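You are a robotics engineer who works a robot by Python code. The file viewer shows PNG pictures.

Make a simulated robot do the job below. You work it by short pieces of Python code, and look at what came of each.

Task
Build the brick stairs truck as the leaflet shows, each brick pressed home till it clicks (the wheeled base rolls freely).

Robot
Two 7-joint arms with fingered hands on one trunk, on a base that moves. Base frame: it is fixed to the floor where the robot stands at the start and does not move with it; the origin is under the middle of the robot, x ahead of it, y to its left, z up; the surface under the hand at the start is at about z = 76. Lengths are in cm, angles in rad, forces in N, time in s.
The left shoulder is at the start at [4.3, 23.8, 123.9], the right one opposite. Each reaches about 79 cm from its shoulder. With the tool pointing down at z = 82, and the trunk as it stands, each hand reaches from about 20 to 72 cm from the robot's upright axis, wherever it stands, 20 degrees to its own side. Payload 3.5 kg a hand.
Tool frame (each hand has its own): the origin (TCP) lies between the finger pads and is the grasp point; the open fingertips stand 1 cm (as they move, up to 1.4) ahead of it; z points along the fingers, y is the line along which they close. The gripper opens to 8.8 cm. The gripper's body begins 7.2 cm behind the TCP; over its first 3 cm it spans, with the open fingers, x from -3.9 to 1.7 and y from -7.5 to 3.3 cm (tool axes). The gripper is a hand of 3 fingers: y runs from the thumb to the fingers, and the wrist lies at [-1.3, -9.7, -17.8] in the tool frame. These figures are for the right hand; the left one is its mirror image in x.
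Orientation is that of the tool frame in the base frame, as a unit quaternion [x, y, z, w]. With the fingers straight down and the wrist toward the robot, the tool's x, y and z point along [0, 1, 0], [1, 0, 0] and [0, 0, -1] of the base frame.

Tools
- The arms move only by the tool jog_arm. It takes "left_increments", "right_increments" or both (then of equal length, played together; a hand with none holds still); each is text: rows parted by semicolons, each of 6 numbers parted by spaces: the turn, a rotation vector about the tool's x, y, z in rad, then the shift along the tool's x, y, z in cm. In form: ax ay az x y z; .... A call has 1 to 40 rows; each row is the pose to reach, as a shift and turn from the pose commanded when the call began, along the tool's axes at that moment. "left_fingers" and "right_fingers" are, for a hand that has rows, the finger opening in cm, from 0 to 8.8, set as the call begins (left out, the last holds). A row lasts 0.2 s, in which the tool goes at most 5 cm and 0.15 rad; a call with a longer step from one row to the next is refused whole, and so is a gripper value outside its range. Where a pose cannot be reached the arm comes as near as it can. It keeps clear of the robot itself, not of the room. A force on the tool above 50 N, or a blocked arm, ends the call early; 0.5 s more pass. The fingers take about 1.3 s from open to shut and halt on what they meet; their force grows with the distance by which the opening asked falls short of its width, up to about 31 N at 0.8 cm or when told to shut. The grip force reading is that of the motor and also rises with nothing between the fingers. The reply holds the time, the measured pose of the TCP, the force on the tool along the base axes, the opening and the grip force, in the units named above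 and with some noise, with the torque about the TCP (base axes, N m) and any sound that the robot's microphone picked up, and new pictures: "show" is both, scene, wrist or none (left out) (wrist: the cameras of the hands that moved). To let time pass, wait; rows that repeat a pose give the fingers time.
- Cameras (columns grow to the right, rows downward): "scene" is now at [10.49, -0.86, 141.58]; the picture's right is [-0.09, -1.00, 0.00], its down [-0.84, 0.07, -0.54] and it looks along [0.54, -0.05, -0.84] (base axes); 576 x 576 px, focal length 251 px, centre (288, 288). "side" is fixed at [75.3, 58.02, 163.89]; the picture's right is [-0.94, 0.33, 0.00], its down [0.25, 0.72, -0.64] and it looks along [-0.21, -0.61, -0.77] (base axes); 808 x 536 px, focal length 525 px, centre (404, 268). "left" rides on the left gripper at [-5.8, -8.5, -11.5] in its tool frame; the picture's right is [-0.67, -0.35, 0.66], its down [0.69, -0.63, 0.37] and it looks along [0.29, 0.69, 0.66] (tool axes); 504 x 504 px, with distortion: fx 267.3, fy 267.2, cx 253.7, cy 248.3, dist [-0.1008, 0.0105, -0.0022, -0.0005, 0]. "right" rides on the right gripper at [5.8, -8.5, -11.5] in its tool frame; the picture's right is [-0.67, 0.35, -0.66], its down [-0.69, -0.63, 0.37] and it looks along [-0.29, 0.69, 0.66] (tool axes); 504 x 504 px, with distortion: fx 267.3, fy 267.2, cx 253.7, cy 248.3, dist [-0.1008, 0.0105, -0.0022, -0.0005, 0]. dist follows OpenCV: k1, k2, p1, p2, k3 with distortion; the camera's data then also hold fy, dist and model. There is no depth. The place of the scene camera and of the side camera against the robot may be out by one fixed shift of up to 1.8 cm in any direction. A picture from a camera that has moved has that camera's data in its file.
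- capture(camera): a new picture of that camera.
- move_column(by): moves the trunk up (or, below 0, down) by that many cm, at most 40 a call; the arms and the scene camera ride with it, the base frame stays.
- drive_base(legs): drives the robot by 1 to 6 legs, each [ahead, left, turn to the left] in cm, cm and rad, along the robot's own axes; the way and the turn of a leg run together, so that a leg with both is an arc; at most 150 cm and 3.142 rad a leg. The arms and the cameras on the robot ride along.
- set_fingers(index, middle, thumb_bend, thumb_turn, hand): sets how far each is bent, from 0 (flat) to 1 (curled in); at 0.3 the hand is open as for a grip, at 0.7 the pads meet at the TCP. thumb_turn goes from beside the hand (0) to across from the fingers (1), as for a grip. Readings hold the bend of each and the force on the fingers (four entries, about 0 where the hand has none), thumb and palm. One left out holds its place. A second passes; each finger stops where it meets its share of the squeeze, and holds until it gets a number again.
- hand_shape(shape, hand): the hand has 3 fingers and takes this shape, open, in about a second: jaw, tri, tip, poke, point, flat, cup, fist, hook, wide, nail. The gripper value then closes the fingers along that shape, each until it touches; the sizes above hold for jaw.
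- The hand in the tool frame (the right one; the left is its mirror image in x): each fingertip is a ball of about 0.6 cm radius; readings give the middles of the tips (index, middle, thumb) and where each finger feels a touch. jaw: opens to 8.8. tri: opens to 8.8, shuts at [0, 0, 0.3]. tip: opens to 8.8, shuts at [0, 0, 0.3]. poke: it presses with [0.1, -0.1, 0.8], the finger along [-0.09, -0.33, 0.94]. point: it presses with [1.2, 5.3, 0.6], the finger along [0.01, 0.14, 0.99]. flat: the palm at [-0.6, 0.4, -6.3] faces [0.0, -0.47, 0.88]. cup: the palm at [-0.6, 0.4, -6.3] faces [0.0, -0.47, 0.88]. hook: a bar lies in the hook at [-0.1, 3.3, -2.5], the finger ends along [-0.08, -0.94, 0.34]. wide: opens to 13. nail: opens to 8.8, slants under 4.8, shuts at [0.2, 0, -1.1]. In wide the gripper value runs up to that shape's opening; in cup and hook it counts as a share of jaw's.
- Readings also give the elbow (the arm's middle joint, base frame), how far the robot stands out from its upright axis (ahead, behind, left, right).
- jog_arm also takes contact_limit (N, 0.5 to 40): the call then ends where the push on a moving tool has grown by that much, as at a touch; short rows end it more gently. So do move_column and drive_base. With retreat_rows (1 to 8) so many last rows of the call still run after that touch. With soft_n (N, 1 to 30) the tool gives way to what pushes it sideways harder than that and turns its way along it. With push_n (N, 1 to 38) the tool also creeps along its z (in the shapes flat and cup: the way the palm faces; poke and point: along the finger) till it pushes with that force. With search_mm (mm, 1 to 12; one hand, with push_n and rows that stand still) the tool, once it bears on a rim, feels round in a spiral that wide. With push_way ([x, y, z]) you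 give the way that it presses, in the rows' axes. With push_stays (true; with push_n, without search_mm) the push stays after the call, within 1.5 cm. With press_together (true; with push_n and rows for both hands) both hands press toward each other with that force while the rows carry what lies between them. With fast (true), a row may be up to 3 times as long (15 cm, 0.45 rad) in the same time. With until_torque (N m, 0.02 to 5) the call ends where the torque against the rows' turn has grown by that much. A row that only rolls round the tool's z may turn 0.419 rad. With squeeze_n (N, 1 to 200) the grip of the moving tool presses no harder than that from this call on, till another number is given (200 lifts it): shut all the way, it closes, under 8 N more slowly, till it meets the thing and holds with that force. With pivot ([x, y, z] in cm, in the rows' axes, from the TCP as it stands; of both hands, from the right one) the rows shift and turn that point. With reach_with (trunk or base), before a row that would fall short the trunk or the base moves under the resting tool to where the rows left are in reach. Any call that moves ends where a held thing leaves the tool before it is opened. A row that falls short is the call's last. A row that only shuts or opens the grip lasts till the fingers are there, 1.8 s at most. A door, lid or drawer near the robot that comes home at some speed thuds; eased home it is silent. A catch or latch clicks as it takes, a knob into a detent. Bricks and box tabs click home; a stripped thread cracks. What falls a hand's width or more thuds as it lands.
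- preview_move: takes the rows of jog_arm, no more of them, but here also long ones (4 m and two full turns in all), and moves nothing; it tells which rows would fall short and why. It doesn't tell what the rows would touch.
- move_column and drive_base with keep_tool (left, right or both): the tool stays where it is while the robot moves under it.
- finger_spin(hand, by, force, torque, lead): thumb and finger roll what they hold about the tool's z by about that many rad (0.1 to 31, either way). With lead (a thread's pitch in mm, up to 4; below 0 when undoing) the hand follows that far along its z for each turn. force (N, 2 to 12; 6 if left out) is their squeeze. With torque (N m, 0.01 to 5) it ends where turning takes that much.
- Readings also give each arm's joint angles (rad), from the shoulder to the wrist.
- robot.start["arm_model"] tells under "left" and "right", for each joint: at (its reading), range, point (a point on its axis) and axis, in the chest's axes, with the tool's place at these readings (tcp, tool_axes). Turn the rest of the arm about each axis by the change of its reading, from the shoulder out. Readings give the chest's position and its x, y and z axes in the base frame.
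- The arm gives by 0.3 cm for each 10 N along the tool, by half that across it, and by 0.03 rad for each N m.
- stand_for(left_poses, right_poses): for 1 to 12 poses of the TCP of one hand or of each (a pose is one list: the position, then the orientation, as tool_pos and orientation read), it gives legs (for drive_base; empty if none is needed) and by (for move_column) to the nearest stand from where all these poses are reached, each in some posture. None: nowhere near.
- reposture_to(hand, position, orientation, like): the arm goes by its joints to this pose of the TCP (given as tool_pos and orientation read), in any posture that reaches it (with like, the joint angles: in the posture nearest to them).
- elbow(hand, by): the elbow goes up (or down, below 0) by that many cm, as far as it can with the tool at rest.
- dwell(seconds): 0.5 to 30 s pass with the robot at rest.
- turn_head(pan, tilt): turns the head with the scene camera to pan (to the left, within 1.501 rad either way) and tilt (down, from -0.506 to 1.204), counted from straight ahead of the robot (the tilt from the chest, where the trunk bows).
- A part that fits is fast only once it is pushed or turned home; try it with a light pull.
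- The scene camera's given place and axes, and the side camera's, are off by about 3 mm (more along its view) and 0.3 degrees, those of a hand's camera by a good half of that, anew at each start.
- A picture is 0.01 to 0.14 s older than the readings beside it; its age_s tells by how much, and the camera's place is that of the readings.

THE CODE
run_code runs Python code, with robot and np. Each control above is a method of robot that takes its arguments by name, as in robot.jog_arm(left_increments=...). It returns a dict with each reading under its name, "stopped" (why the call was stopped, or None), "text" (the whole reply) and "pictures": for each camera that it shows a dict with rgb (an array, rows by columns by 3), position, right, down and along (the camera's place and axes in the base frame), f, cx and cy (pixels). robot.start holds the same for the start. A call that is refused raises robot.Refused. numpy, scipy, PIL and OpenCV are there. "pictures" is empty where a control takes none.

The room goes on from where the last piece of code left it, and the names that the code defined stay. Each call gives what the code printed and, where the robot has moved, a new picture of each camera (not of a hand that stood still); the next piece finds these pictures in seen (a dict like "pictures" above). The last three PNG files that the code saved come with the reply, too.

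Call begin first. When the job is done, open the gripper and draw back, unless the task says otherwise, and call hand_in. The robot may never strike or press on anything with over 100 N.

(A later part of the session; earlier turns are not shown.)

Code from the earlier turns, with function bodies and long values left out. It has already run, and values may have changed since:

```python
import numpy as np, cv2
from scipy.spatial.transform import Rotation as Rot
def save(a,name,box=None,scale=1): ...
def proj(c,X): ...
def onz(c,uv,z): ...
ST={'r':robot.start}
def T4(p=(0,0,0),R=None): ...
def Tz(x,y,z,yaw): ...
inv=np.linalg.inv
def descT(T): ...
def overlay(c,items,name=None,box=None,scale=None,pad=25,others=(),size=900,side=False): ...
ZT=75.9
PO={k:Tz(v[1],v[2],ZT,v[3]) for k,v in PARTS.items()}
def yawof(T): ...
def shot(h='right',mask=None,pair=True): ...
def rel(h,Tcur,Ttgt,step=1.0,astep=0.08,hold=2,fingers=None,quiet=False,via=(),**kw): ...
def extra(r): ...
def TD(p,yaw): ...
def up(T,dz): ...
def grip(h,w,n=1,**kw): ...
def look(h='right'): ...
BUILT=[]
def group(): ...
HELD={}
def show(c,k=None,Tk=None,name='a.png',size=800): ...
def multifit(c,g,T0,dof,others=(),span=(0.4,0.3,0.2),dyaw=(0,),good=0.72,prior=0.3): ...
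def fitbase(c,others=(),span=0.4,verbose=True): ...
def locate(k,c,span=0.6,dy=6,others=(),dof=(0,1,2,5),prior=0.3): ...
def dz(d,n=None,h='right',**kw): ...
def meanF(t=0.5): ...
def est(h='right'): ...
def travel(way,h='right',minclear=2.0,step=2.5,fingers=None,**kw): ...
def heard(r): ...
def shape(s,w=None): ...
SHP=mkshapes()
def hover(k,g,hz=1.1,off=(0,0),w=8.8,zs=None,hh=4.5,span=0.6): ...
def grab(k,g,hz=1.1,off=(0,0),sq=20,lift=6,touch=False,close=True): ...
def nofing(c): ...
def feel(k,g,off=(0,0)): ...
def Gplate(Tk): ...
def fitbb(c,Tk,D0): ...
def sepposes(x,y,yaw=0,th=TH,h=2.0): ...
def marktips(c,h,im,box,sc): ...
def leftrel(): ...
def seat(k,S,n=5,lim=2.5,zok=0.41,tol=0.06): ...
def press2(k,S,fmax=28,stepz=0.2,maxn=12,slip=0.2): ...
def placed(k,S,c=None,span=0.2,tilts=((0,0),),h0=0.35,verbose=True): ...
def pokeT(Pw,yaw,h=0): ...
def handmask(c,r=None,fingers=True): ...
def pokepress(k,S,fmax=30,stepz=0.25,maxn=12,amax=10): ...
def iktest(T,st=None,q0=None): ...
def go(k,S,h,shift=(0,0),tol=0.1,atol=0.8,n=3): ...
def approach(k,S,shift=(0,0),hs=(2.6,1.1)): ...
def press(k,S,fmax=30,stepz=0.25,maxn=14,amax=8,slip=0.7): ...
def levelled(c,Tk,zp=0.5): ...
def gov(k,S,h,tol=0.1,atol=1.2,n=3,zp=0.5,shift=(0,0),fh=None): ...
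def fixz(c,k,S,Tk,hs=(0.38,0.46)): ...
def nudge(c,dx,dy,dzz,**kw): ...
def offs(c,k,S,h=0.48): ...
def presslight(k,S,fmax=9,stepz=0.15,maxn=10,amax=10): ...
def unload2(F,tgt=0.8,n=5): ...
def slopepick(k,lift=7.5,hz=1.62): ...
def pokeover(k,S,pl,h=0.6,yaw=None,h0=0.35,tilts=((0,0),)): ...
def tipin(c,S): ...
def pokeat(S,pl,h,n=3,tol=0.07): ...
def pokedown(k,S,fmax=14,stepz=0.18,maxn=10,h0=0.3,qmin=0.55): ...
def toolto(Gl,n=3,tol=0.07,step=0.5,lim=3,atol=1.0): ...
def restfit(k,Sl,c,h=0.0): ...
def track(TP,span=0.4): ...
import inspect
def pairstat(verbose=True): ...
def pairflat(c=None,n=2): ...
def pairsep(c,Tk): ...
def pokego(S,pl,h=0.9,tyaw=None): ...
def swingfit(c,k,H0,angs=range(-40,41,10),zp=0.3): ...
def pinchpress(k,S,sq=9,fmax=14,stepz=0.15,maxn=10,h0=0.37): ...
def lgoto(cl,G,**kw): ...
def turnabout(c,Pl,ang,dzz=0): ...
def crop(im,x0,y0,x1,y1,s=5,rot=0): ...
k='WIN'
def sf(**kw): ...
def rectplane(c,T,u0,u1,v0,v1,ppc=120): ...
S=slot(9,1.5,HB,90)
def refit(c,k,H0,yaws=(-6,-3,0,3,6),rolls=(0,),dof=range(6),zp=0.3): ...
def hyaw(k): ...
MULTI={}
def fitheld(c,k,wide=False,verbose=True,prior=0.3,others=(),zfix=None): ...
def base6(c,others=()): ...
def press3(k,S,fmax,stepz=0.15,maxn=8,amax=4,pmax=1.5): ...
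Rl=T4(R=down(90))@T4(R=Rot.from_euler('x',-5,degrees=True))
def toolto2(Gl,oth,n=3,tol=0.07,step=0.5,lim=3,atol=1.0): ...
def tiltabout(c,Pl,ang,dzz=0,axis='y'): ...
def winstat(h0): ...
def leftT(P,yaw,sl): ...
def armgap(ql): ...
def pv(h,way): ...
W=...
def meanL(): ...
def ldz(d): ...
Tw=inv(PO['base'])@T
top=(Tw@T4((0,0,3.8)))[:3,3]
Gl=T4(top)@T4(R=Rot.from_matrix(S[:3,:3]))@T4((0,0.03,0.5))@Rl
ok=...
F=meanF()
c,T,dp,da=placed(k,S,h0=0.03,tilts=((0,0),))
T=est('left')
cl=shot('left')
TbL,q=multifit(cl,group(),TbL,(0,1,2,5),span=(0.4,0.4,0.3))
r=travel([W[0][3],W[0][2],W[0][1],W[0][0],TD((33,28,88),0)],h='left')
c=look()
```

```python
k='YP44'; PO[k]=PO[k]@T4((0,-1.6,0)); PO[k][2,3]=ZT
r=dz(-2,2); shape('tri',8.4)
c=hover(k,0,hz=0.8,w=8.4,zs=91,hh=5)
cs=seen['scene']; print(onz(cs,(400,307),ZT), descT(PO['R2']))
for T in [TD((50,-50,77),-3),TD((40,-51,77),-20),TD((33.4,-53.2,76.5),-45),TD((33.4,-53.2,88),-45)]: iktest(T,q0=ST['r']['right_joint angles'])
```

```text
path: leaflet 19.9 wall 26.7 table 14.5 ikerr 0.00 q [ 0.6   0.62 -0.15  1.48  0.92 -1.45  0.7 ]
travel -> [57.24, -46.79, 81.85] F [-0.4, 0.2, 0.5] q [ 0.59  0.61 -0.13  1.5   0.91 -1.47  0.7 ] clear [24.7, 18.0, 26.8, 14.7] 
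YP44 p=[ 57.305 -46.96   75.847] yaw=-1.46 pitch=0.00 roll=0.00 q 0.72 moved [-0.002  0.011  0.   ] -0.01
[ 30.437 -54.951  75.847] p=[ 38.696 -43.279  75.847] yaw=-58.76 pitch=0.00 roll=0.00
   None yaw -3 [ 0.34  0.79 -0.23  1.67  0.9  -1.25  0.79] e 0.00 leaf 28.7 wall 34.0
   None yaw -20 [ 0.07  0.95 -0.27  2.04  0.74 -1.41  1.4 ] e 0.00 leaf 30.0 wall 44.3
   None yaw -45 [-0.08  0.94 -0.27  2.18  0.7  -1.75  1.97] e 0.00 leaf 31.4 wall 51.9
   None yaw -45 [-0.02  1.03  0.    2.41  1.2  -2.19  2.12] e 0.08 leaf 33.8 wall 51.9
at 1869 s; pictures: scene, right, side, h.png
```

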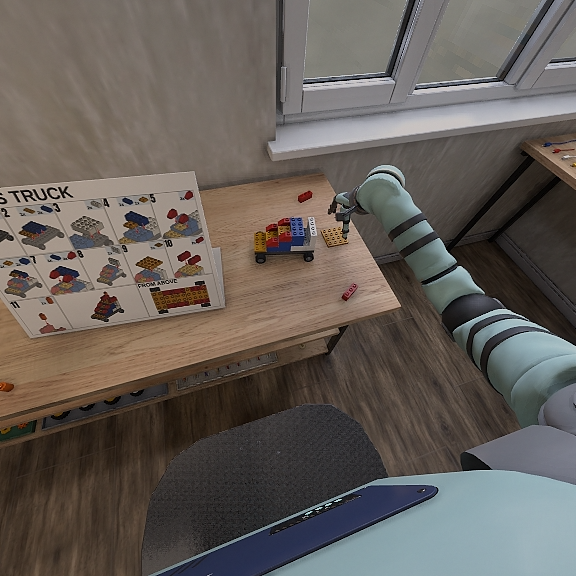

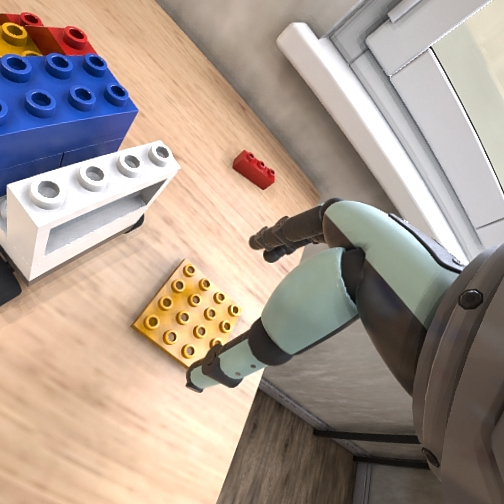

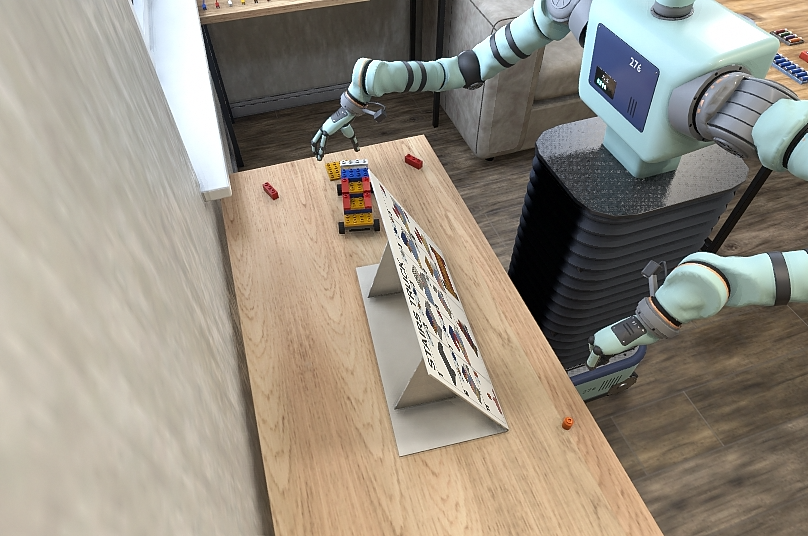

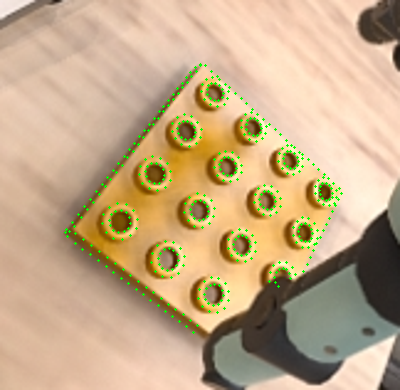

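```python
c=grab(k,0,hz=1.2,close=False)
r=grip('right',6.9,3); print(r['right_fingertips'],r['right_width'])
r=dz(0.9,12,contact_limit=1.5); F=meanF(); print(ST['r'].get('right_touch'))
c=look(); locate(k,c); print((inv(c['tool'])@PO[k])[:3,3])
r=dz(-0.08,1); r=grip('right',0,6,squeeze_n=5); F=meanF(); print(ST['r']['right_width'],ST['r'].get('right_touch'))
c=look(); locate(k,c); HELD[k]=inv(c['tool'])@PO[k]; print(HELD[k][:3,3]); overlay(c,[(SHP['p44'],PO[k])],'a.png',pad=25,size=600,side=True)
```

```text
YP44 p=[ 57.304 -46.961  75.847] yaw=-1.47 pitch=0.00 roll=0.00 q 0.74 moved [-0.001 -0.001  0.   ] -0.01
YP44 p=[ 57.275 -47.005  75.847] yaw=-1.45 pitch=0.00 roll=0.00 q 0.66 moved [-0.028 -0.044  0.   ] 0.02
YP44 p=[ 57.155 -46.942  75.847] yaw=-1.48 pitch=0.00 roll=0.00 q 0.63 moved [-0.12   0.063  0.   ] -0.03
YP44 p=[ 57.284 -47.043  75.847] yaw=-1.55 pitch=0.00 roll=0.00 q 0.74 moved [ 0.129 -0.101  0.   ] -0.07
z samples [77.29 77.53 77.43 77.29 77.29 77.39] tcp above table 1.52 off (array([-0.019, -0.056,  0.028]), array([ 0.042, -0.413,  0.048]))
[[0.71, 3.97, 0.33], [-0.8, 4.15, 0.27], [-0.02, -4.1, 0.28]] 7.08
  >> ["stopped in row 8 (right hand): the force on the tool changed by as much as was asked; the commanded pose now lies on the row's line, as far along as the tool got"]
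  F [-0.16, 0.05, -0.13] M [0.02, 0.02, -0.02] fingers [0.1, 0.1, 0.0, 0.1, 0.0, 0.0] 
None
YP44 p=[ 57.326 -47.089  75.747] yaw=-1.44 pitch=0.00 roll=0.00 q 0.83 moved [ 0.042 -0.046 -0.1  ] 0.11
[-0.042  0.085  1.307]
  F [-0.59, -0.26, 3.1] M [0.05, 0.07, -0.02] fingers [2.0, 1.5, 0.0, 0.1, 4.4, 0.0] 
5.71 [[0.69, 3.02, 0.66], [-0.92, 3.07, 0.65], [-0.01, -3.33, 0.62]]
YP44 p=[ 57.127 -47.033  75.911] yaw=-1.03 pitch=0.00 roll=0.00 q 0.83 moved [-0.199  0.057  0.064] 0.41
[-0.059 -0.118  1.424]
at 1880 s; pictures: scene, right, side, a.png
```

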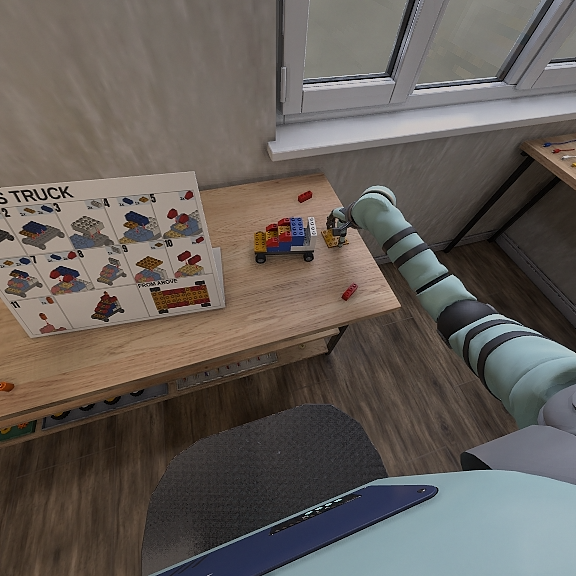

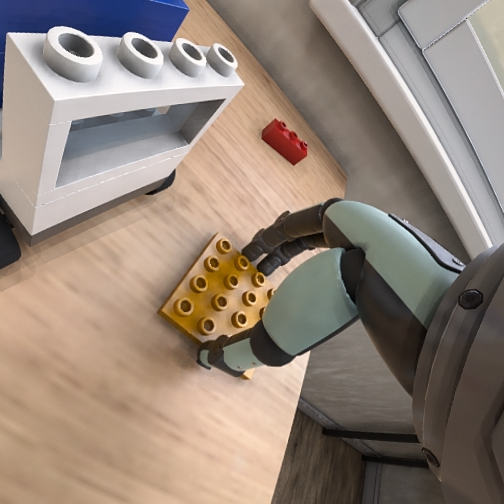

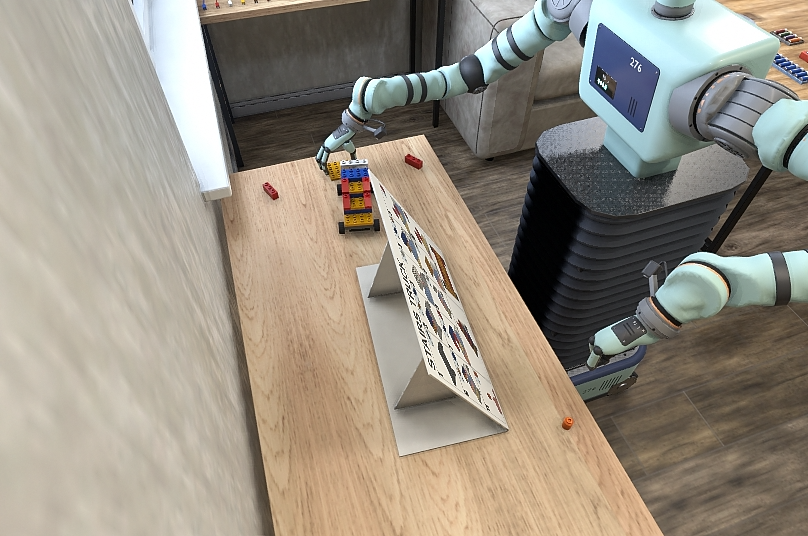

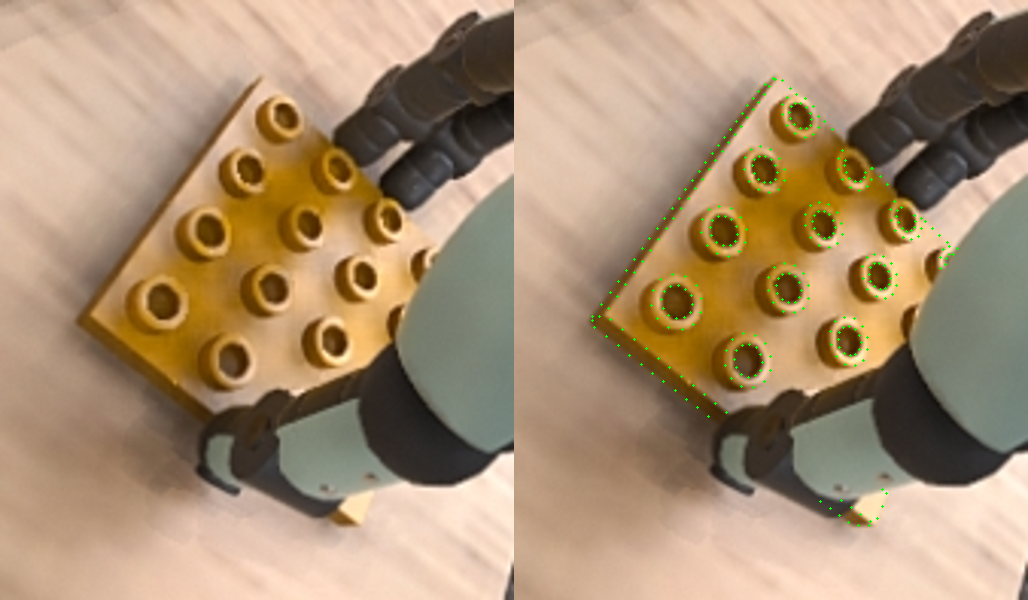

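```python
def platepose(c,span=0.4):
    T0=c['tool']@HELD[k]; T0=Tz(T0[0,3],T0[1,3],T0[2,3],yawof(T0))
    T,q=multifit(nofing(c),SHP['p44'],T0,(0,1,2,5),span=(span,span,0.2),dyaw=(-4,0,4)); PO[k]=T; HELD[k]=inv(c['tool'])@T; print('  plate',descT(T),'q %.2f'%q,'in tool',HELD[k][:3,3]); return T
z0=c['tool'][2,3]
r=rel('right',c['tool'],TD((50,-50,z0),-3),step=0.6,quiet=True,push_n=3.5); print(r['stopped'],extra(r),r['right_width'],r.get('right_touch'),r['right_tool_pos']); F=meanF()
c=look(); platepose(c); overlay(c,[(SHP['p44'],PO[k])],'a.png',pad=25,size=600,side=True)
```

```text
None [] 5.59 [[0.67, 2.98, 0.66], [-0.71, 3.05, 0.63], [-0.03, -3.22, 0.62]] [49.93, -50.0, 77.31]
  F [1.12, 0.23, 3.18] M [0.02, -0.01, -0.01] fingers [2.1, 1.7, 0.1, 0.1, 3.0, 0.1] 
  plate p=[ 49.993 -50.104  75.691] yaw=-2.08 pitch=0.00 roll=0.00 q 0.86 in tool [ 0.003 -0.026  1.524]
at 1884 s; pictures: scene, right, side, a.png
```

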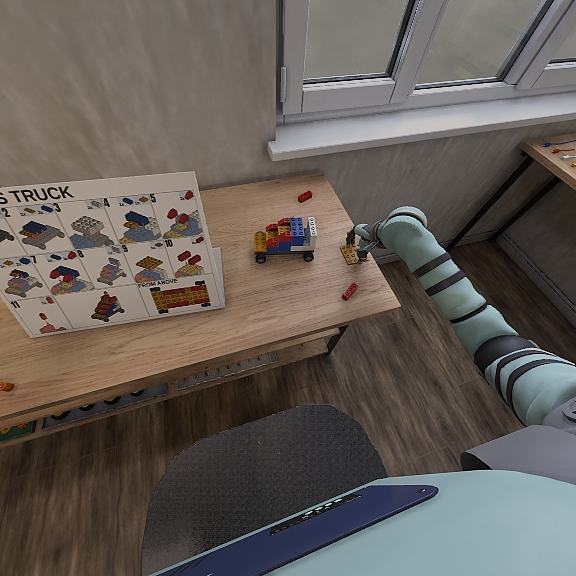

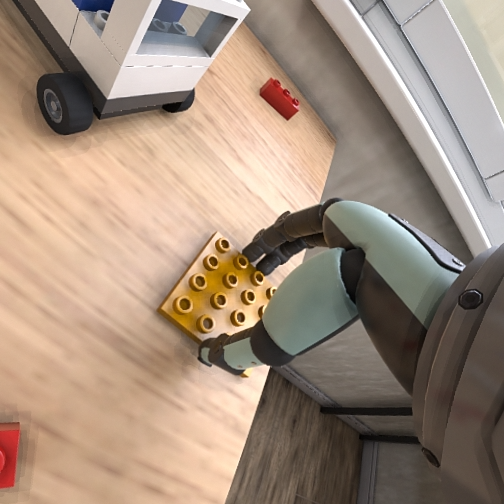

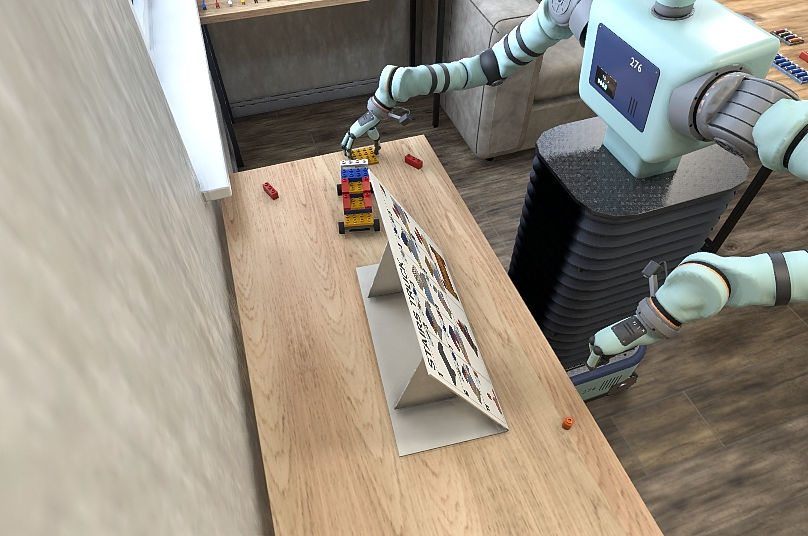

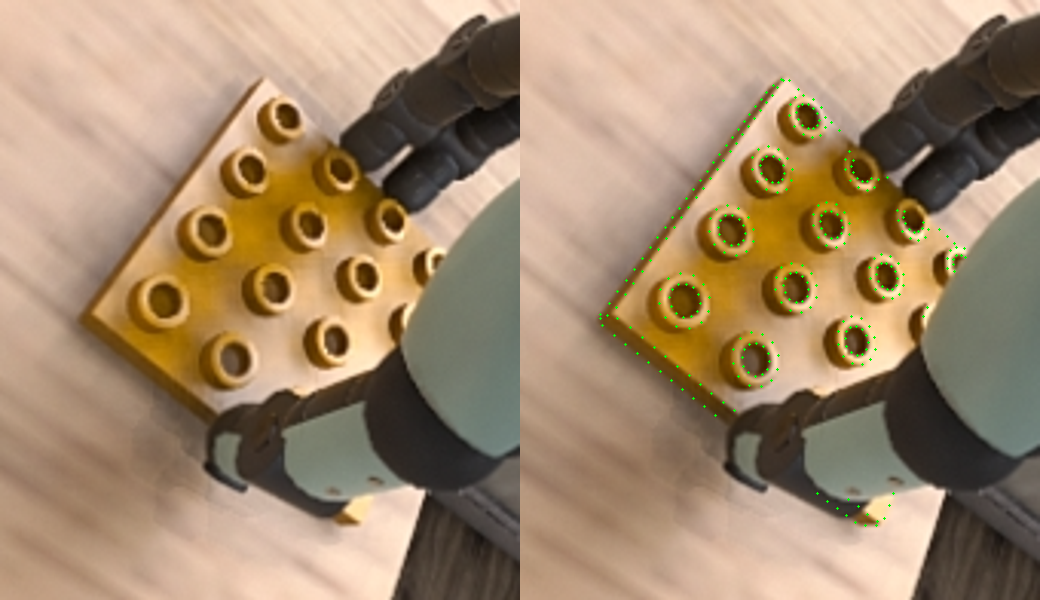

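```python
zt=PO[k][2,3]
print([onz(c,p,zt).round(2) for p in [(268,370),(226,503),(325,197)]])
z0=c['tool'][2,3]
r=rel('right',c['tool'],TD((36,-50.7,z0),-45),via=[TD((42,-50.4,z0),-10)],step=0.6,astep=0.05,quiet=True,push_n=3.5); print(r['stopped'],extra(r),r['right_width'],r.get('right_touch'),r['right_tool_pos'],r['right_joint angles']); F=meanF()
c=look(); platepose(c)
def topv(c,z,x0,x1,y0,y1,ppc=50):
    Y,X=np.meshgrid(np.arange(y1,y0,-1/ppc),np.arange(x1,x0,-1/ppc)); uv=proj(c,np.c_[X.ravel(),Y.ravel(),0*X.ravel()+z]); uv=uv[0] if isinstance(uv,tuple) else uv
    im=cv2.remap(c['rgb'],uv[:,0].reshape(X.shape).astype(np.float32),uv[:,1].reshape(X.shape).astype(np.float32),cv2.INTER_CUBIC)
    for x in range(int(np.ceil(x0)),int(x1)+1):
        v=int((x1-x)*ppc); cv2.line(im,(0,v),(im.shape[1],v),(0,255,0) if x%2==0 else (0,120,0),1) if x%2==0 else None; cv2.putText(im,str(x),(2,v+4),0,0.4,(255,0,0),1)
    for y in range(int(np.ceil(y0)),int(y1)+1):
        u=int((y1-y)*ppc); cv2.line(im,(u,0),(u,im.shape[0]),(0,255,0),1) if y%2==0 else None; cv2.putText(im,str(y),(u-12,12),0,0.4,(255,0,0),1)
    return im
save('a.png',topv(c,PO[k][2,3],28,46,-60,-42)) if list(inspect.signature(save).parameters)[0] in ('name','n','fn') else save(topv(c,PO[k][2,3],28,46,-60,-42),'a.png')
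```

```text
[array([ 48.06, -54.85,  75.69]), array([ 40.94, -54.9 ,  75.69]), array([ 69.85, -55.77,  75.69])]
None [] 4.81 [[0.83, 2.75, 0.59], [-0.79, 3.13, 0.91], [-0.28, -3.08, 0.66]] [36.04, -50.57, 77.58] [-0.026, 0.307, 0.051, 2.169, 0.452, -1.897, 1.426]
  F [1.35, -0.4, 5.61] M [0.0, -0.02, 0.0] fingers [2.2, 4.2, 0.0, 0.0, 5.3, 0.0] 
  plate p=[ 35.955 -50.602  75.632] yaw=-42.35 pitch=0.00 roll=0.00 q 0.87 in tool [-0.02  -0.06   1.761]
at 1891 s; pictures: scene, right, side, a.png
```

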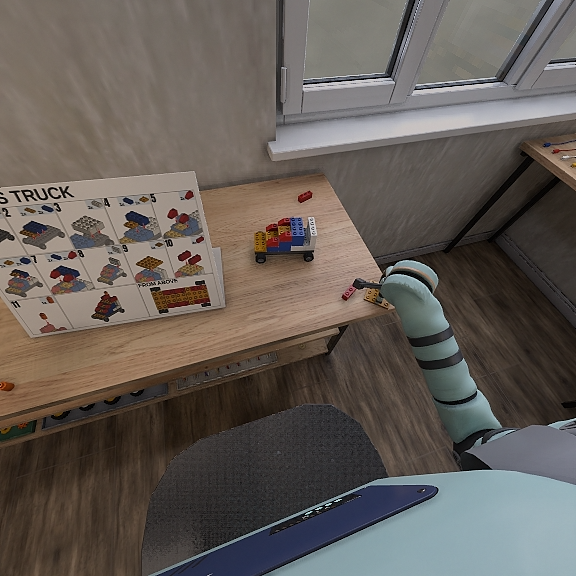

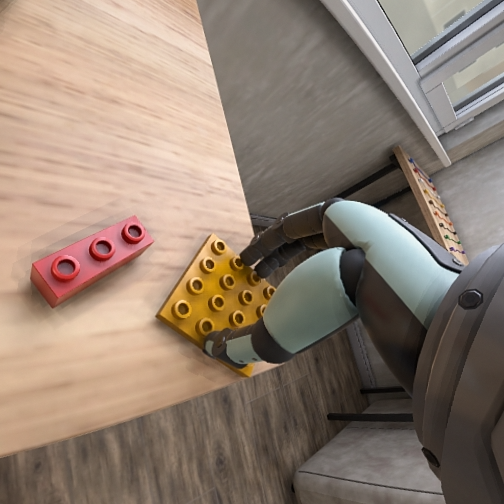

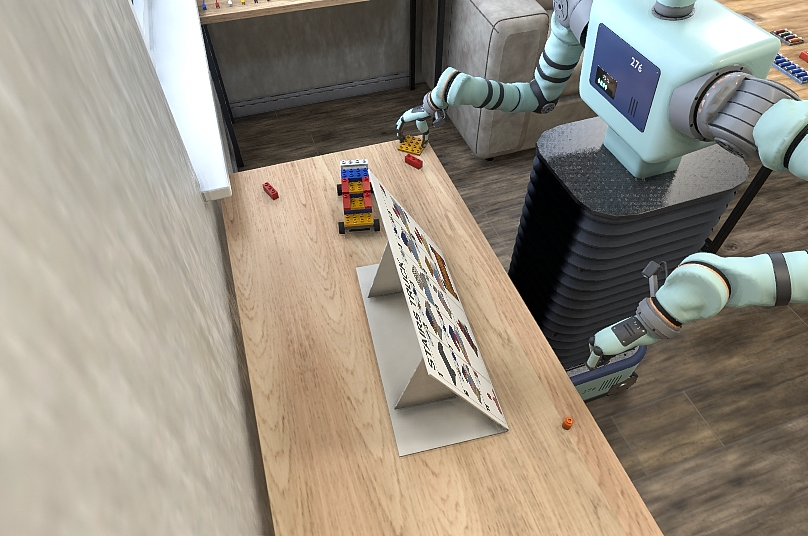

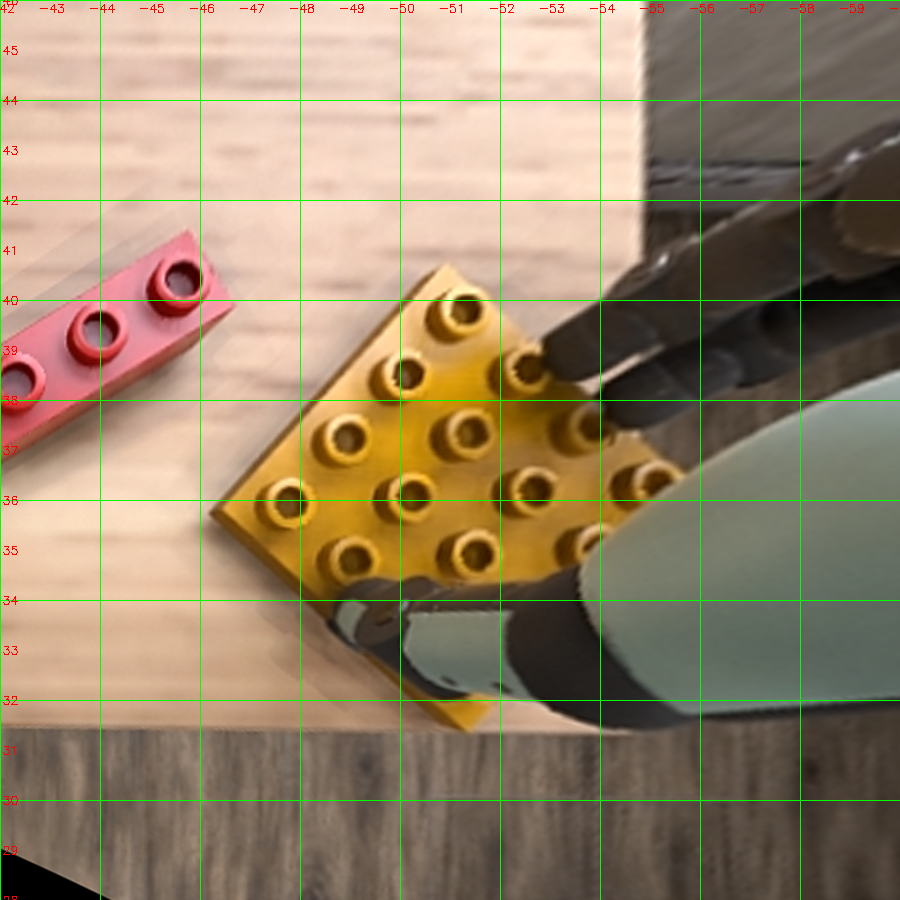

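```python
import inspect
c=look(); T=platepose(c); F=meanF()
print(descT(c['tool']), ST['r'].get('right_touch'), ST['r'].get('right_opening'))
print(ST['r']['text'][:1500])
save(topv(c,75.7,29,41,-57,-45),'a.png') if False else None
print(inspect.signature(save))
cv2.imwrite('a.png',cv2.cvtColor(topv(c,75.7,29,41,-57,-45),cv2.COLOR_RGB2BGR))
cv2.imwrite('b.png',cv2.cvtColor(c['rgb'],cv2.COLOR_RGB2BGR))
s=robot.capture(camera='scene'); cv2.imwrite('c.png',cv2.cvtColor(s['pictures']['scene']['rgb'],cv2.COLOR_RGB2BGR))
```

```text
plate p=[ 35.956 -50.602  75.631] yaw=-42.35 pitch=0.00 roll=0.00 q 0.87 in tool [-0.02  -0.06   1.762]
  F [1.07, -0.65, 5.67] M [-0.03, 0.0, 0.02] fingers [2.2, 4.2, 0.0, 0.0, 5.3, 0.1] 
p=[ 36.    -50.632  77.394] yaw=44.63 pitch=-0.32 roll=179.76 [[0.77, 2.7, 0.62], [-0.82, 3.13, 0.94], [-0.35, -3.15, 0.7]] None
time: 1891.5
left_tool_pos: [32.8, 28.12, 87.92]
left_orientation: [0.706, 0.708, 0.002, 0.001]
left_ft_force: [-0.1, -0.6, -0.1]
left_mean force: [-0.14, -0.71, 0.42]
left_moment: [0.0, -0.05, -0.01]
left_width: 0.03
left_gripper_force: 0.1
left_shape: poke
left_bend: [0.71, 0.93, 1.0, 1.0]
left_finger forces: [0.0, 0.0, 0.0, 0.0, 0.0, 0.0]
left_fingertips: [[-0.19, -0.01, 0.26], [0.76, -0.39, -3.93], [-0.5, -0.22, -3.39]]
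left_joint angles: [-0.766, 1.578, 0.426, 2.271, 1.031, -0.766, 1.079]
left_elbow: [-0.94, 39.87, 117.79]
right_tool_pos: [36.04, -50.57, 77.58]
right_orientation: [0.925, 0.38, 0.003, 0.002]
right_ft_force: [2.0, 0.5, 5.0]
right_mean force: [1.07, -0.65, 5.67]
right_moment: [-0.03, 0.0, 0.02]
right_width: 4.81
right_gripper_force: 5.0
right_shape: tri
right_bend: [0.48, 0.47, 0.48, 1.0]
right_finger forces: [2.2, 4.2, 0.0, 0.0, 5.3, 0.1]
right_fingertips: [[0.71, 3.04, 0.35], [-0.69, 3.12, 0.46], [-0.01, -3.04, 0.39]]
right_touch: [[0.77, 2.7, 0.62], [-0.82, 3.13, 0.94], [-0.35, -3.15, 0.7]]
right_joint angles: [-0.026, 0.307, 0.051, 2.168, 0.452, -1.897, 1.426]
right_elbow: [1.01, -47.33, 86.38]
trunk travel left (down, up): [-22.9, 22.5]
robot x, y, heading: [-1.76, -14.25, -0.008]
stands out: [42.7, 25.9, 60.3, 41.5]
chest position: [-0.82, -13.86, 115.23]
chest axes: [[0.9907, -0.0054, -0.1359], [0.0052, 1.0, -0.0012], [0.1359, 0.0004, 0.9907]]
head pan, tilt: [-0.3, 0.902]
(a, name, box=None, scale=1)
at 1891 s; pictures: scene, side, a.png, b.png, c.png
```

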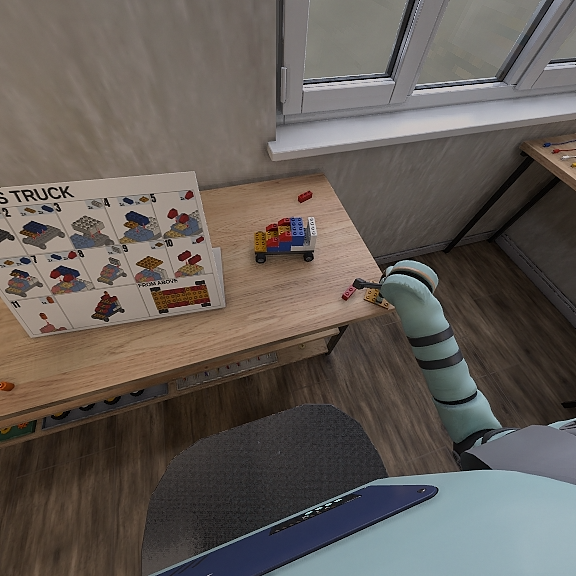

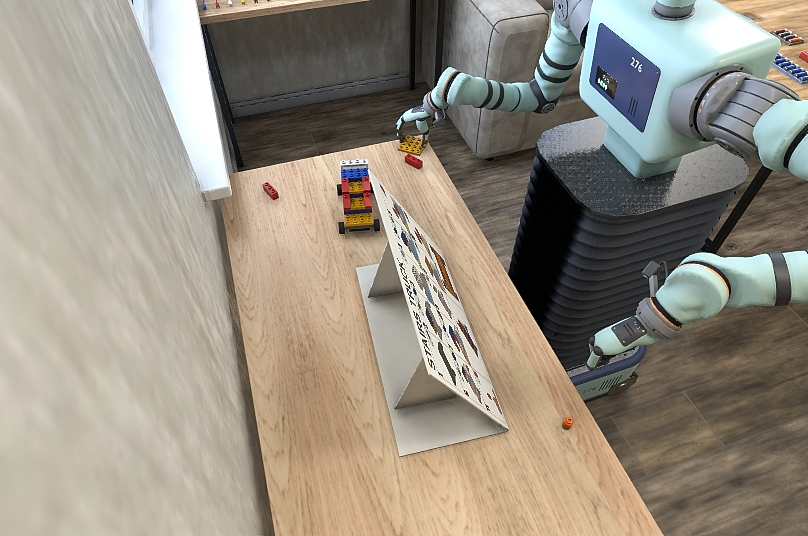

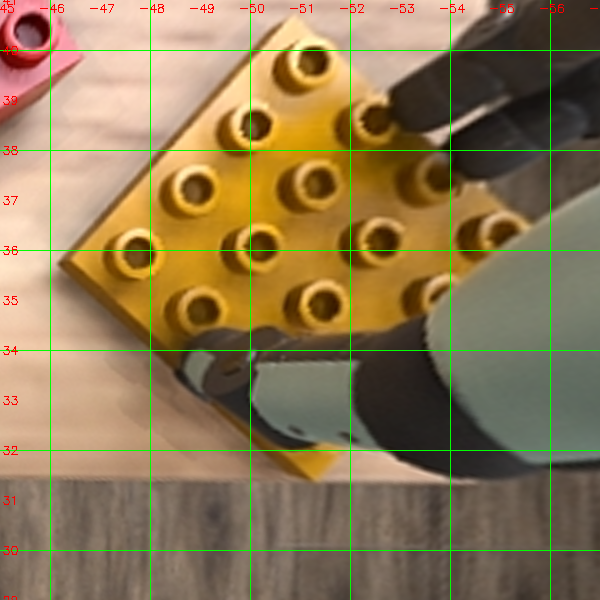

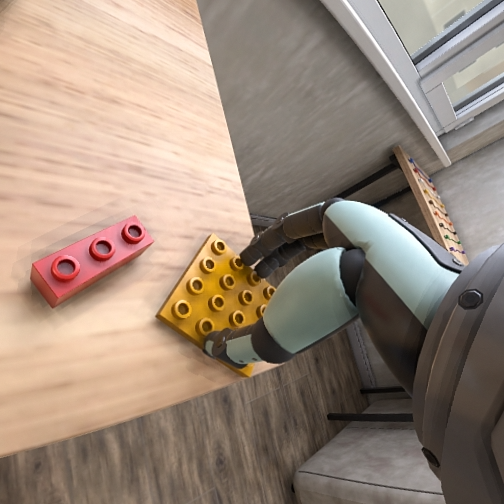

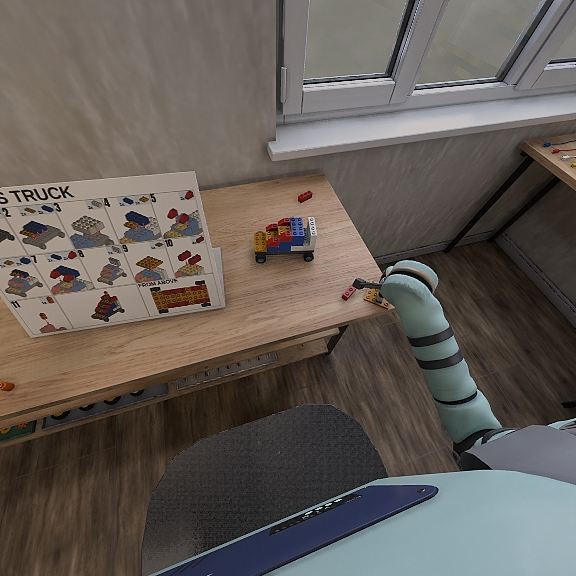

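```python
z0=c['tool'][2,3]
r=rel('right',c['tool'],TD((34.3,-52.05,z0),-45),step=0.5,quiet=True,push_n=3.5)
F=meanF(); c=look(); T=platepose(c); print(descT(c['tool']), ST['r'].get('right_touch'), ST['r'].get('right_width'))
cv2.imwrite('a.png',cv2.cvtColor(topv(c,75.7,28,40,-58,-46),cv2.COLOR_RGB2BGR))
```

```text
F [0.84, 1.09, 2.88] M [-0.03, -0.01, 0.01] fingers [2.2, 3.8, 0.1, 0.0, 5.0, 0.0] 
  plate p=[ 34.365 -51.87   75.716] yaw=-41.95 pitch=0.00 roll=0.00 q 0.87 in tool [ 0.013 -0.104  1.752]
p=[ 34.433 -51.955  77.468] yaw=45.17 pitch=0.04 roll=-179.89 [[0.81, 2.62, 0.57], [-0.85, 3.0, 0.93], [-0.26, -3.17, 0.75]] 4.86
at 1894 s; pictures: scene, right, side, a.png
```

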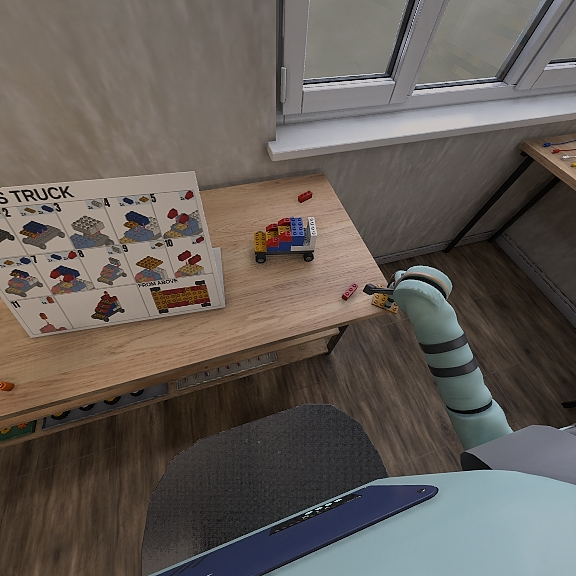

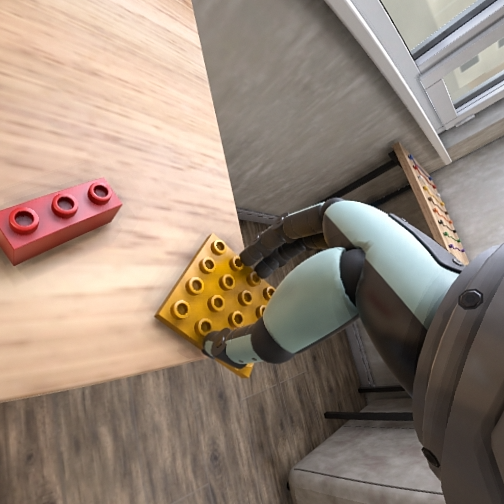

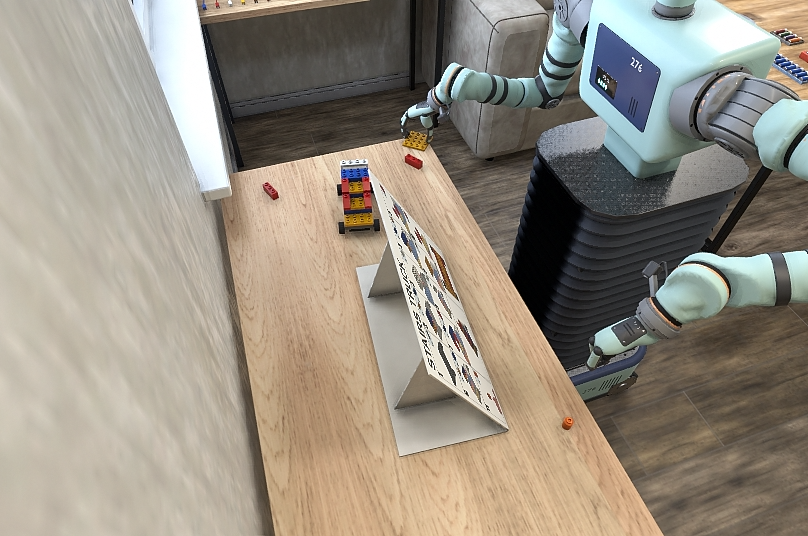

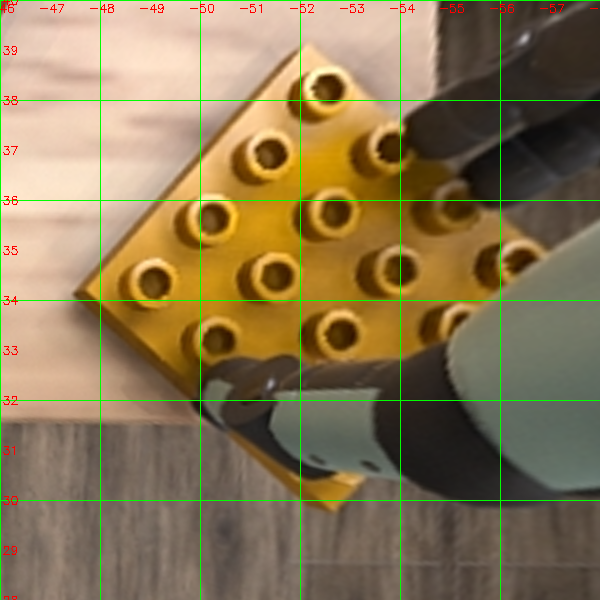

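```python
p=c['tool'][:3,3]
r=rel('right',c['tool'],TD((p[0]-1.2,p[1]-1.35,p[2]),-45),step=0.4,quiet=True,push_n=3.0)
F=meanF(); c=look(); T=platepose(c); print(descT(c['tool']), ST['r'].get('right_touch'), ST['r'].get('right_width'))
cv2.imwrite('a.png',cv2.cvtColor(topv(c,T[2,3],27,39,-59,-47),cv2.COLOR_RGB2BGR))
```

```text
F [0.95, 0.52, 2.87] M [0.01, -0.05, 0.01] fingers [2.3, 3.5, 0.0, 0.1, 5.1, 0.0] 
  plate p=[ 33.218 -53.302  75.589] yaw=-41.97 pitch=0.00 roll=0.00 q 0.87 in tool [ 0.011 -0.102  1.759]
p=[ 33.286 -53.383  77.348] yaw=45.21 pitch=0.02 roll=-179.90 [[0.82, 2.7, 0.62], [-0.81, 3.08, 0.87], [-0.3, -3.11, 0.82]] 4.86
at 1896 s; pictures: scene, right, side, a.png
```

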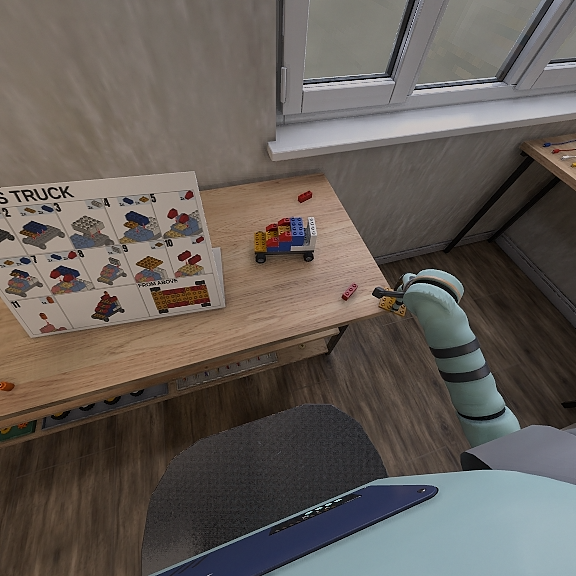

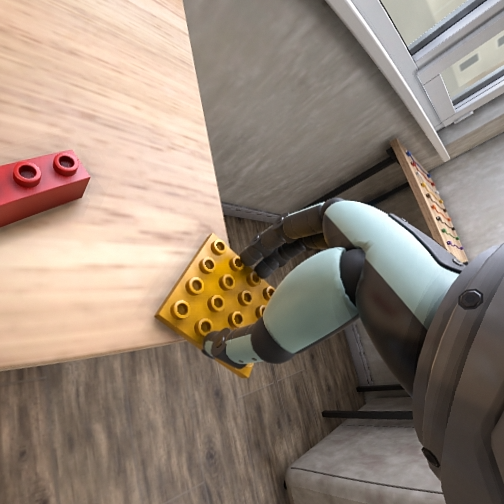

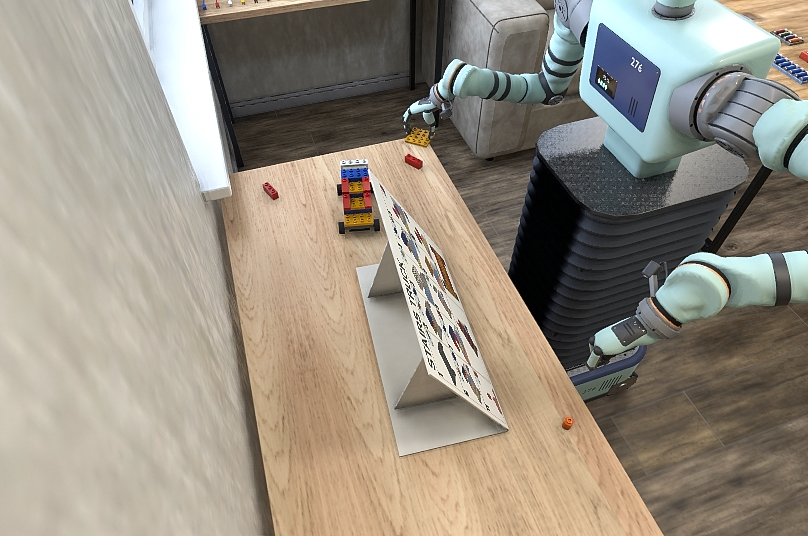

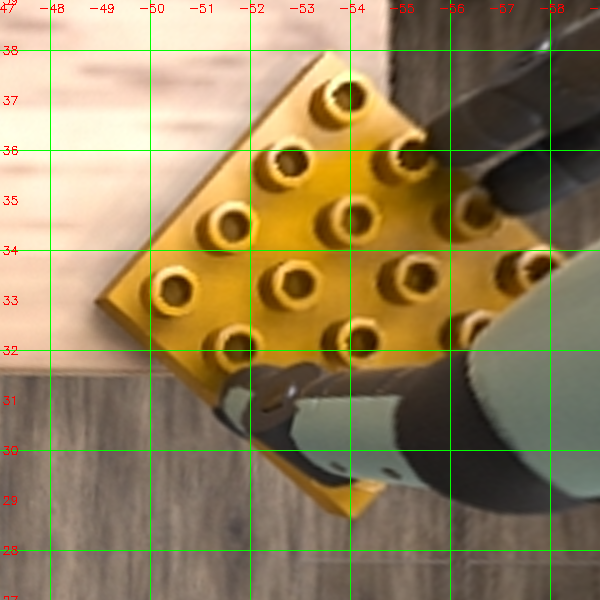

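```python
dz(-0.1,2); F=meanF()
if F[2]>1.2: dz(-0.06,1); F=meanF()
grip('right',5.5,3); F=meanF(); c=look(); T=platepose(c)
grip('right',8.8,5); F=meanF(); c=look(); T=platepose(c); print(descT(c['tool']), ST['r'].get('right_touch'), ST['r'].get('right_width'),ST['r']['right_fingertips'])
cv2.imwrite('a.png',cv2.cvtColor(topv(c,T[2,3],27,39,-59,-47),cv2.COLOR_RGB2BGR))
```

```text
F [1.02, -0.52, 1.68] M [0.01, -0.02, -0.01] fingers [1.9, 2.3, 0.0, 0.0, 3.6, 0.1] 
  F [-0.19, 0.23, 1.26] M [0.05, 0.02, 0.01] fingers [1.5, 1.9, 0.0, 0.0, 3.8, 0.1] 
  F [-0.25, -0.05, -0.07] M [0.01, -0.02, -0.02] fingers [0.0, 0.0, 0.0, 0.0, 0.3, 0.0] 
  plate p=[ 33.009 -53.229  75.816] yaw=-42.17 pitch=0.00 roll=0.00 q 0.79 in tool [ 0.001 -0.239  1.725]
  F [-0.14, 0.19, -0.09] M [0.0, -0.01, 0.0] fingers [0.0, 0.0, 0.0, 0.0, 0.0, 0.0] 
  plate p=[ 33.029 -53.243  75.768] yaw=-41.97 pitch=0.00 roll=0.00 q 0.86 in tool [ 0.005 -0.218  1.765]
p=[ 33.186 -53.402  77.532] yaw=45.19 pitch=0.10 roll=-179.81 None 8.27 [[0.8, 4.97, 0.35], [-0.67, 4.96, 0.43], [-0.02, -5.02, 0.03]]
at 1907 s; pictures: scene, right, side, a.png
```

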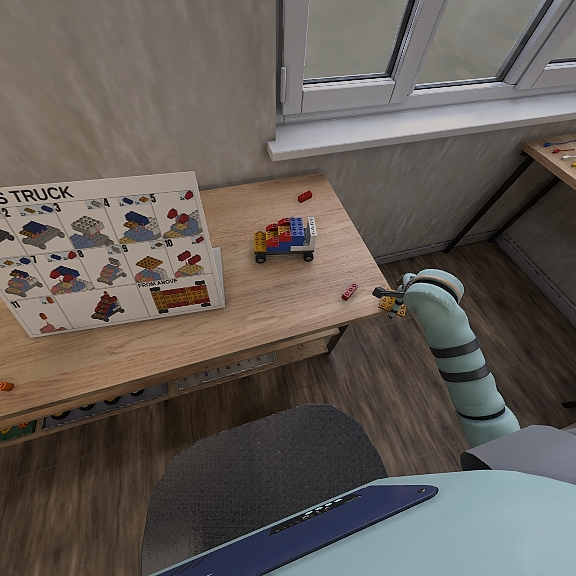

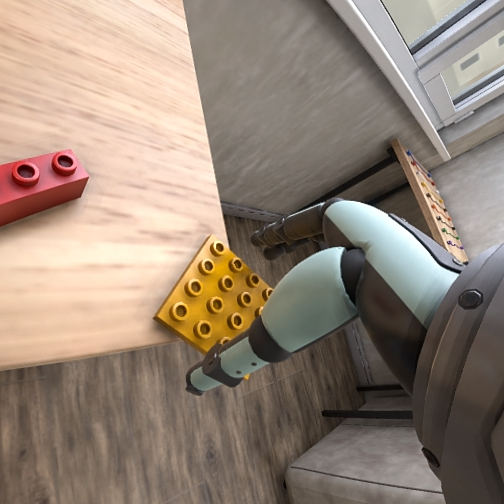

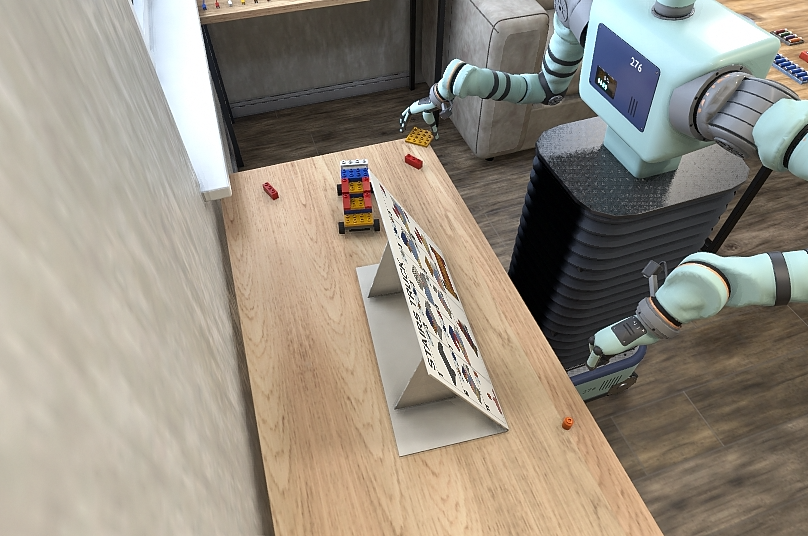

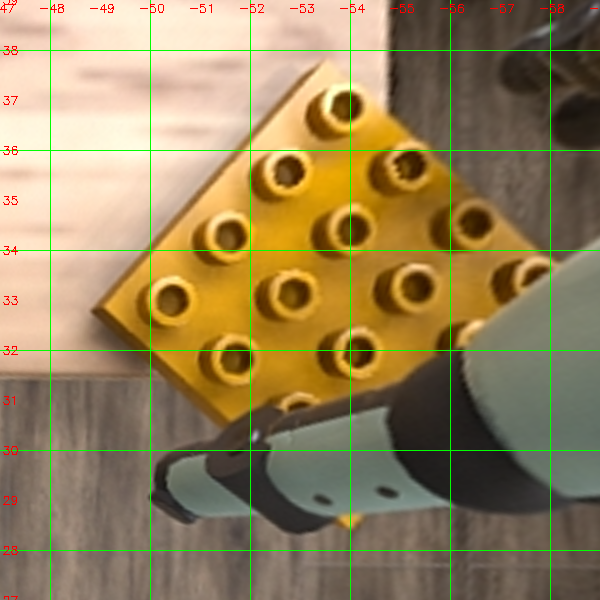

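```python
xt=np.array([np.sin(np.radians(42)),np.cos(np.radians(42)),0])
P=T[:3,3]-0.4*xt; P[2]=T[2,3]+0.62
G=TD(P,-42); print(descT(G))
r=rel('right',c['tool'],G,step=0.3,quiet=True,contact_limit=2.5); print(r['stopped'])
F=meanF(); c=look(); T=platepose(c); print(descT(c['tool']))
grip('right',7.4,4,squeeze_n=5); F=meanF(); c=look(); T=platepose(c);print(ST['r'].get('right_touch'), ST['r'].get('right_width'),ST['r']['right_fingertips'])
cv2.imwrite('a.png',cv2.cvtColor(topv(c,T[2,3],27,39,-59,-47),cv2.COLOR_RGB2BGR))
```

```text
p=[ 32.761 -53.54   76.388] yaw=48.00 pitch=0.00 roll=180.00
None
  F [0.17, -0.02, 0.43] M [0.01, -0.01, 0.01] fingers [0.0, 0.0, 0.0, 0.0, 0.1, 0.1] 
  plate p=[ 32.95  -53.505  74.748] yaw=-42.20 pitch=0.00 roll=0.00 q 0.34 in tool [0.173 0.183 1.569]
p=[ 32.697 -53.513  76.317] yaw=47.61 pitch=-0.13 roll=-179.93
  F [-0.34, -0.05, 0.0] M [0.03, 0.02, 0.02] fingers [0.0, 0.0, 0.1, 0.1, 0.1, 0.0] 
  plate p=[ 32.975 -53.53   74.825] yaw=-41.71 pitch=0.00 roll=0.00 q 0.42 in tool [0.171 0.219 1.492]
None 7.58 [[0.73, 3.91, 0.5], [-0.66, 4.29, 0.34], [0.02, -4.52, 0.21]]
at 1911 s; pictures: scene, right, side, a.png
```

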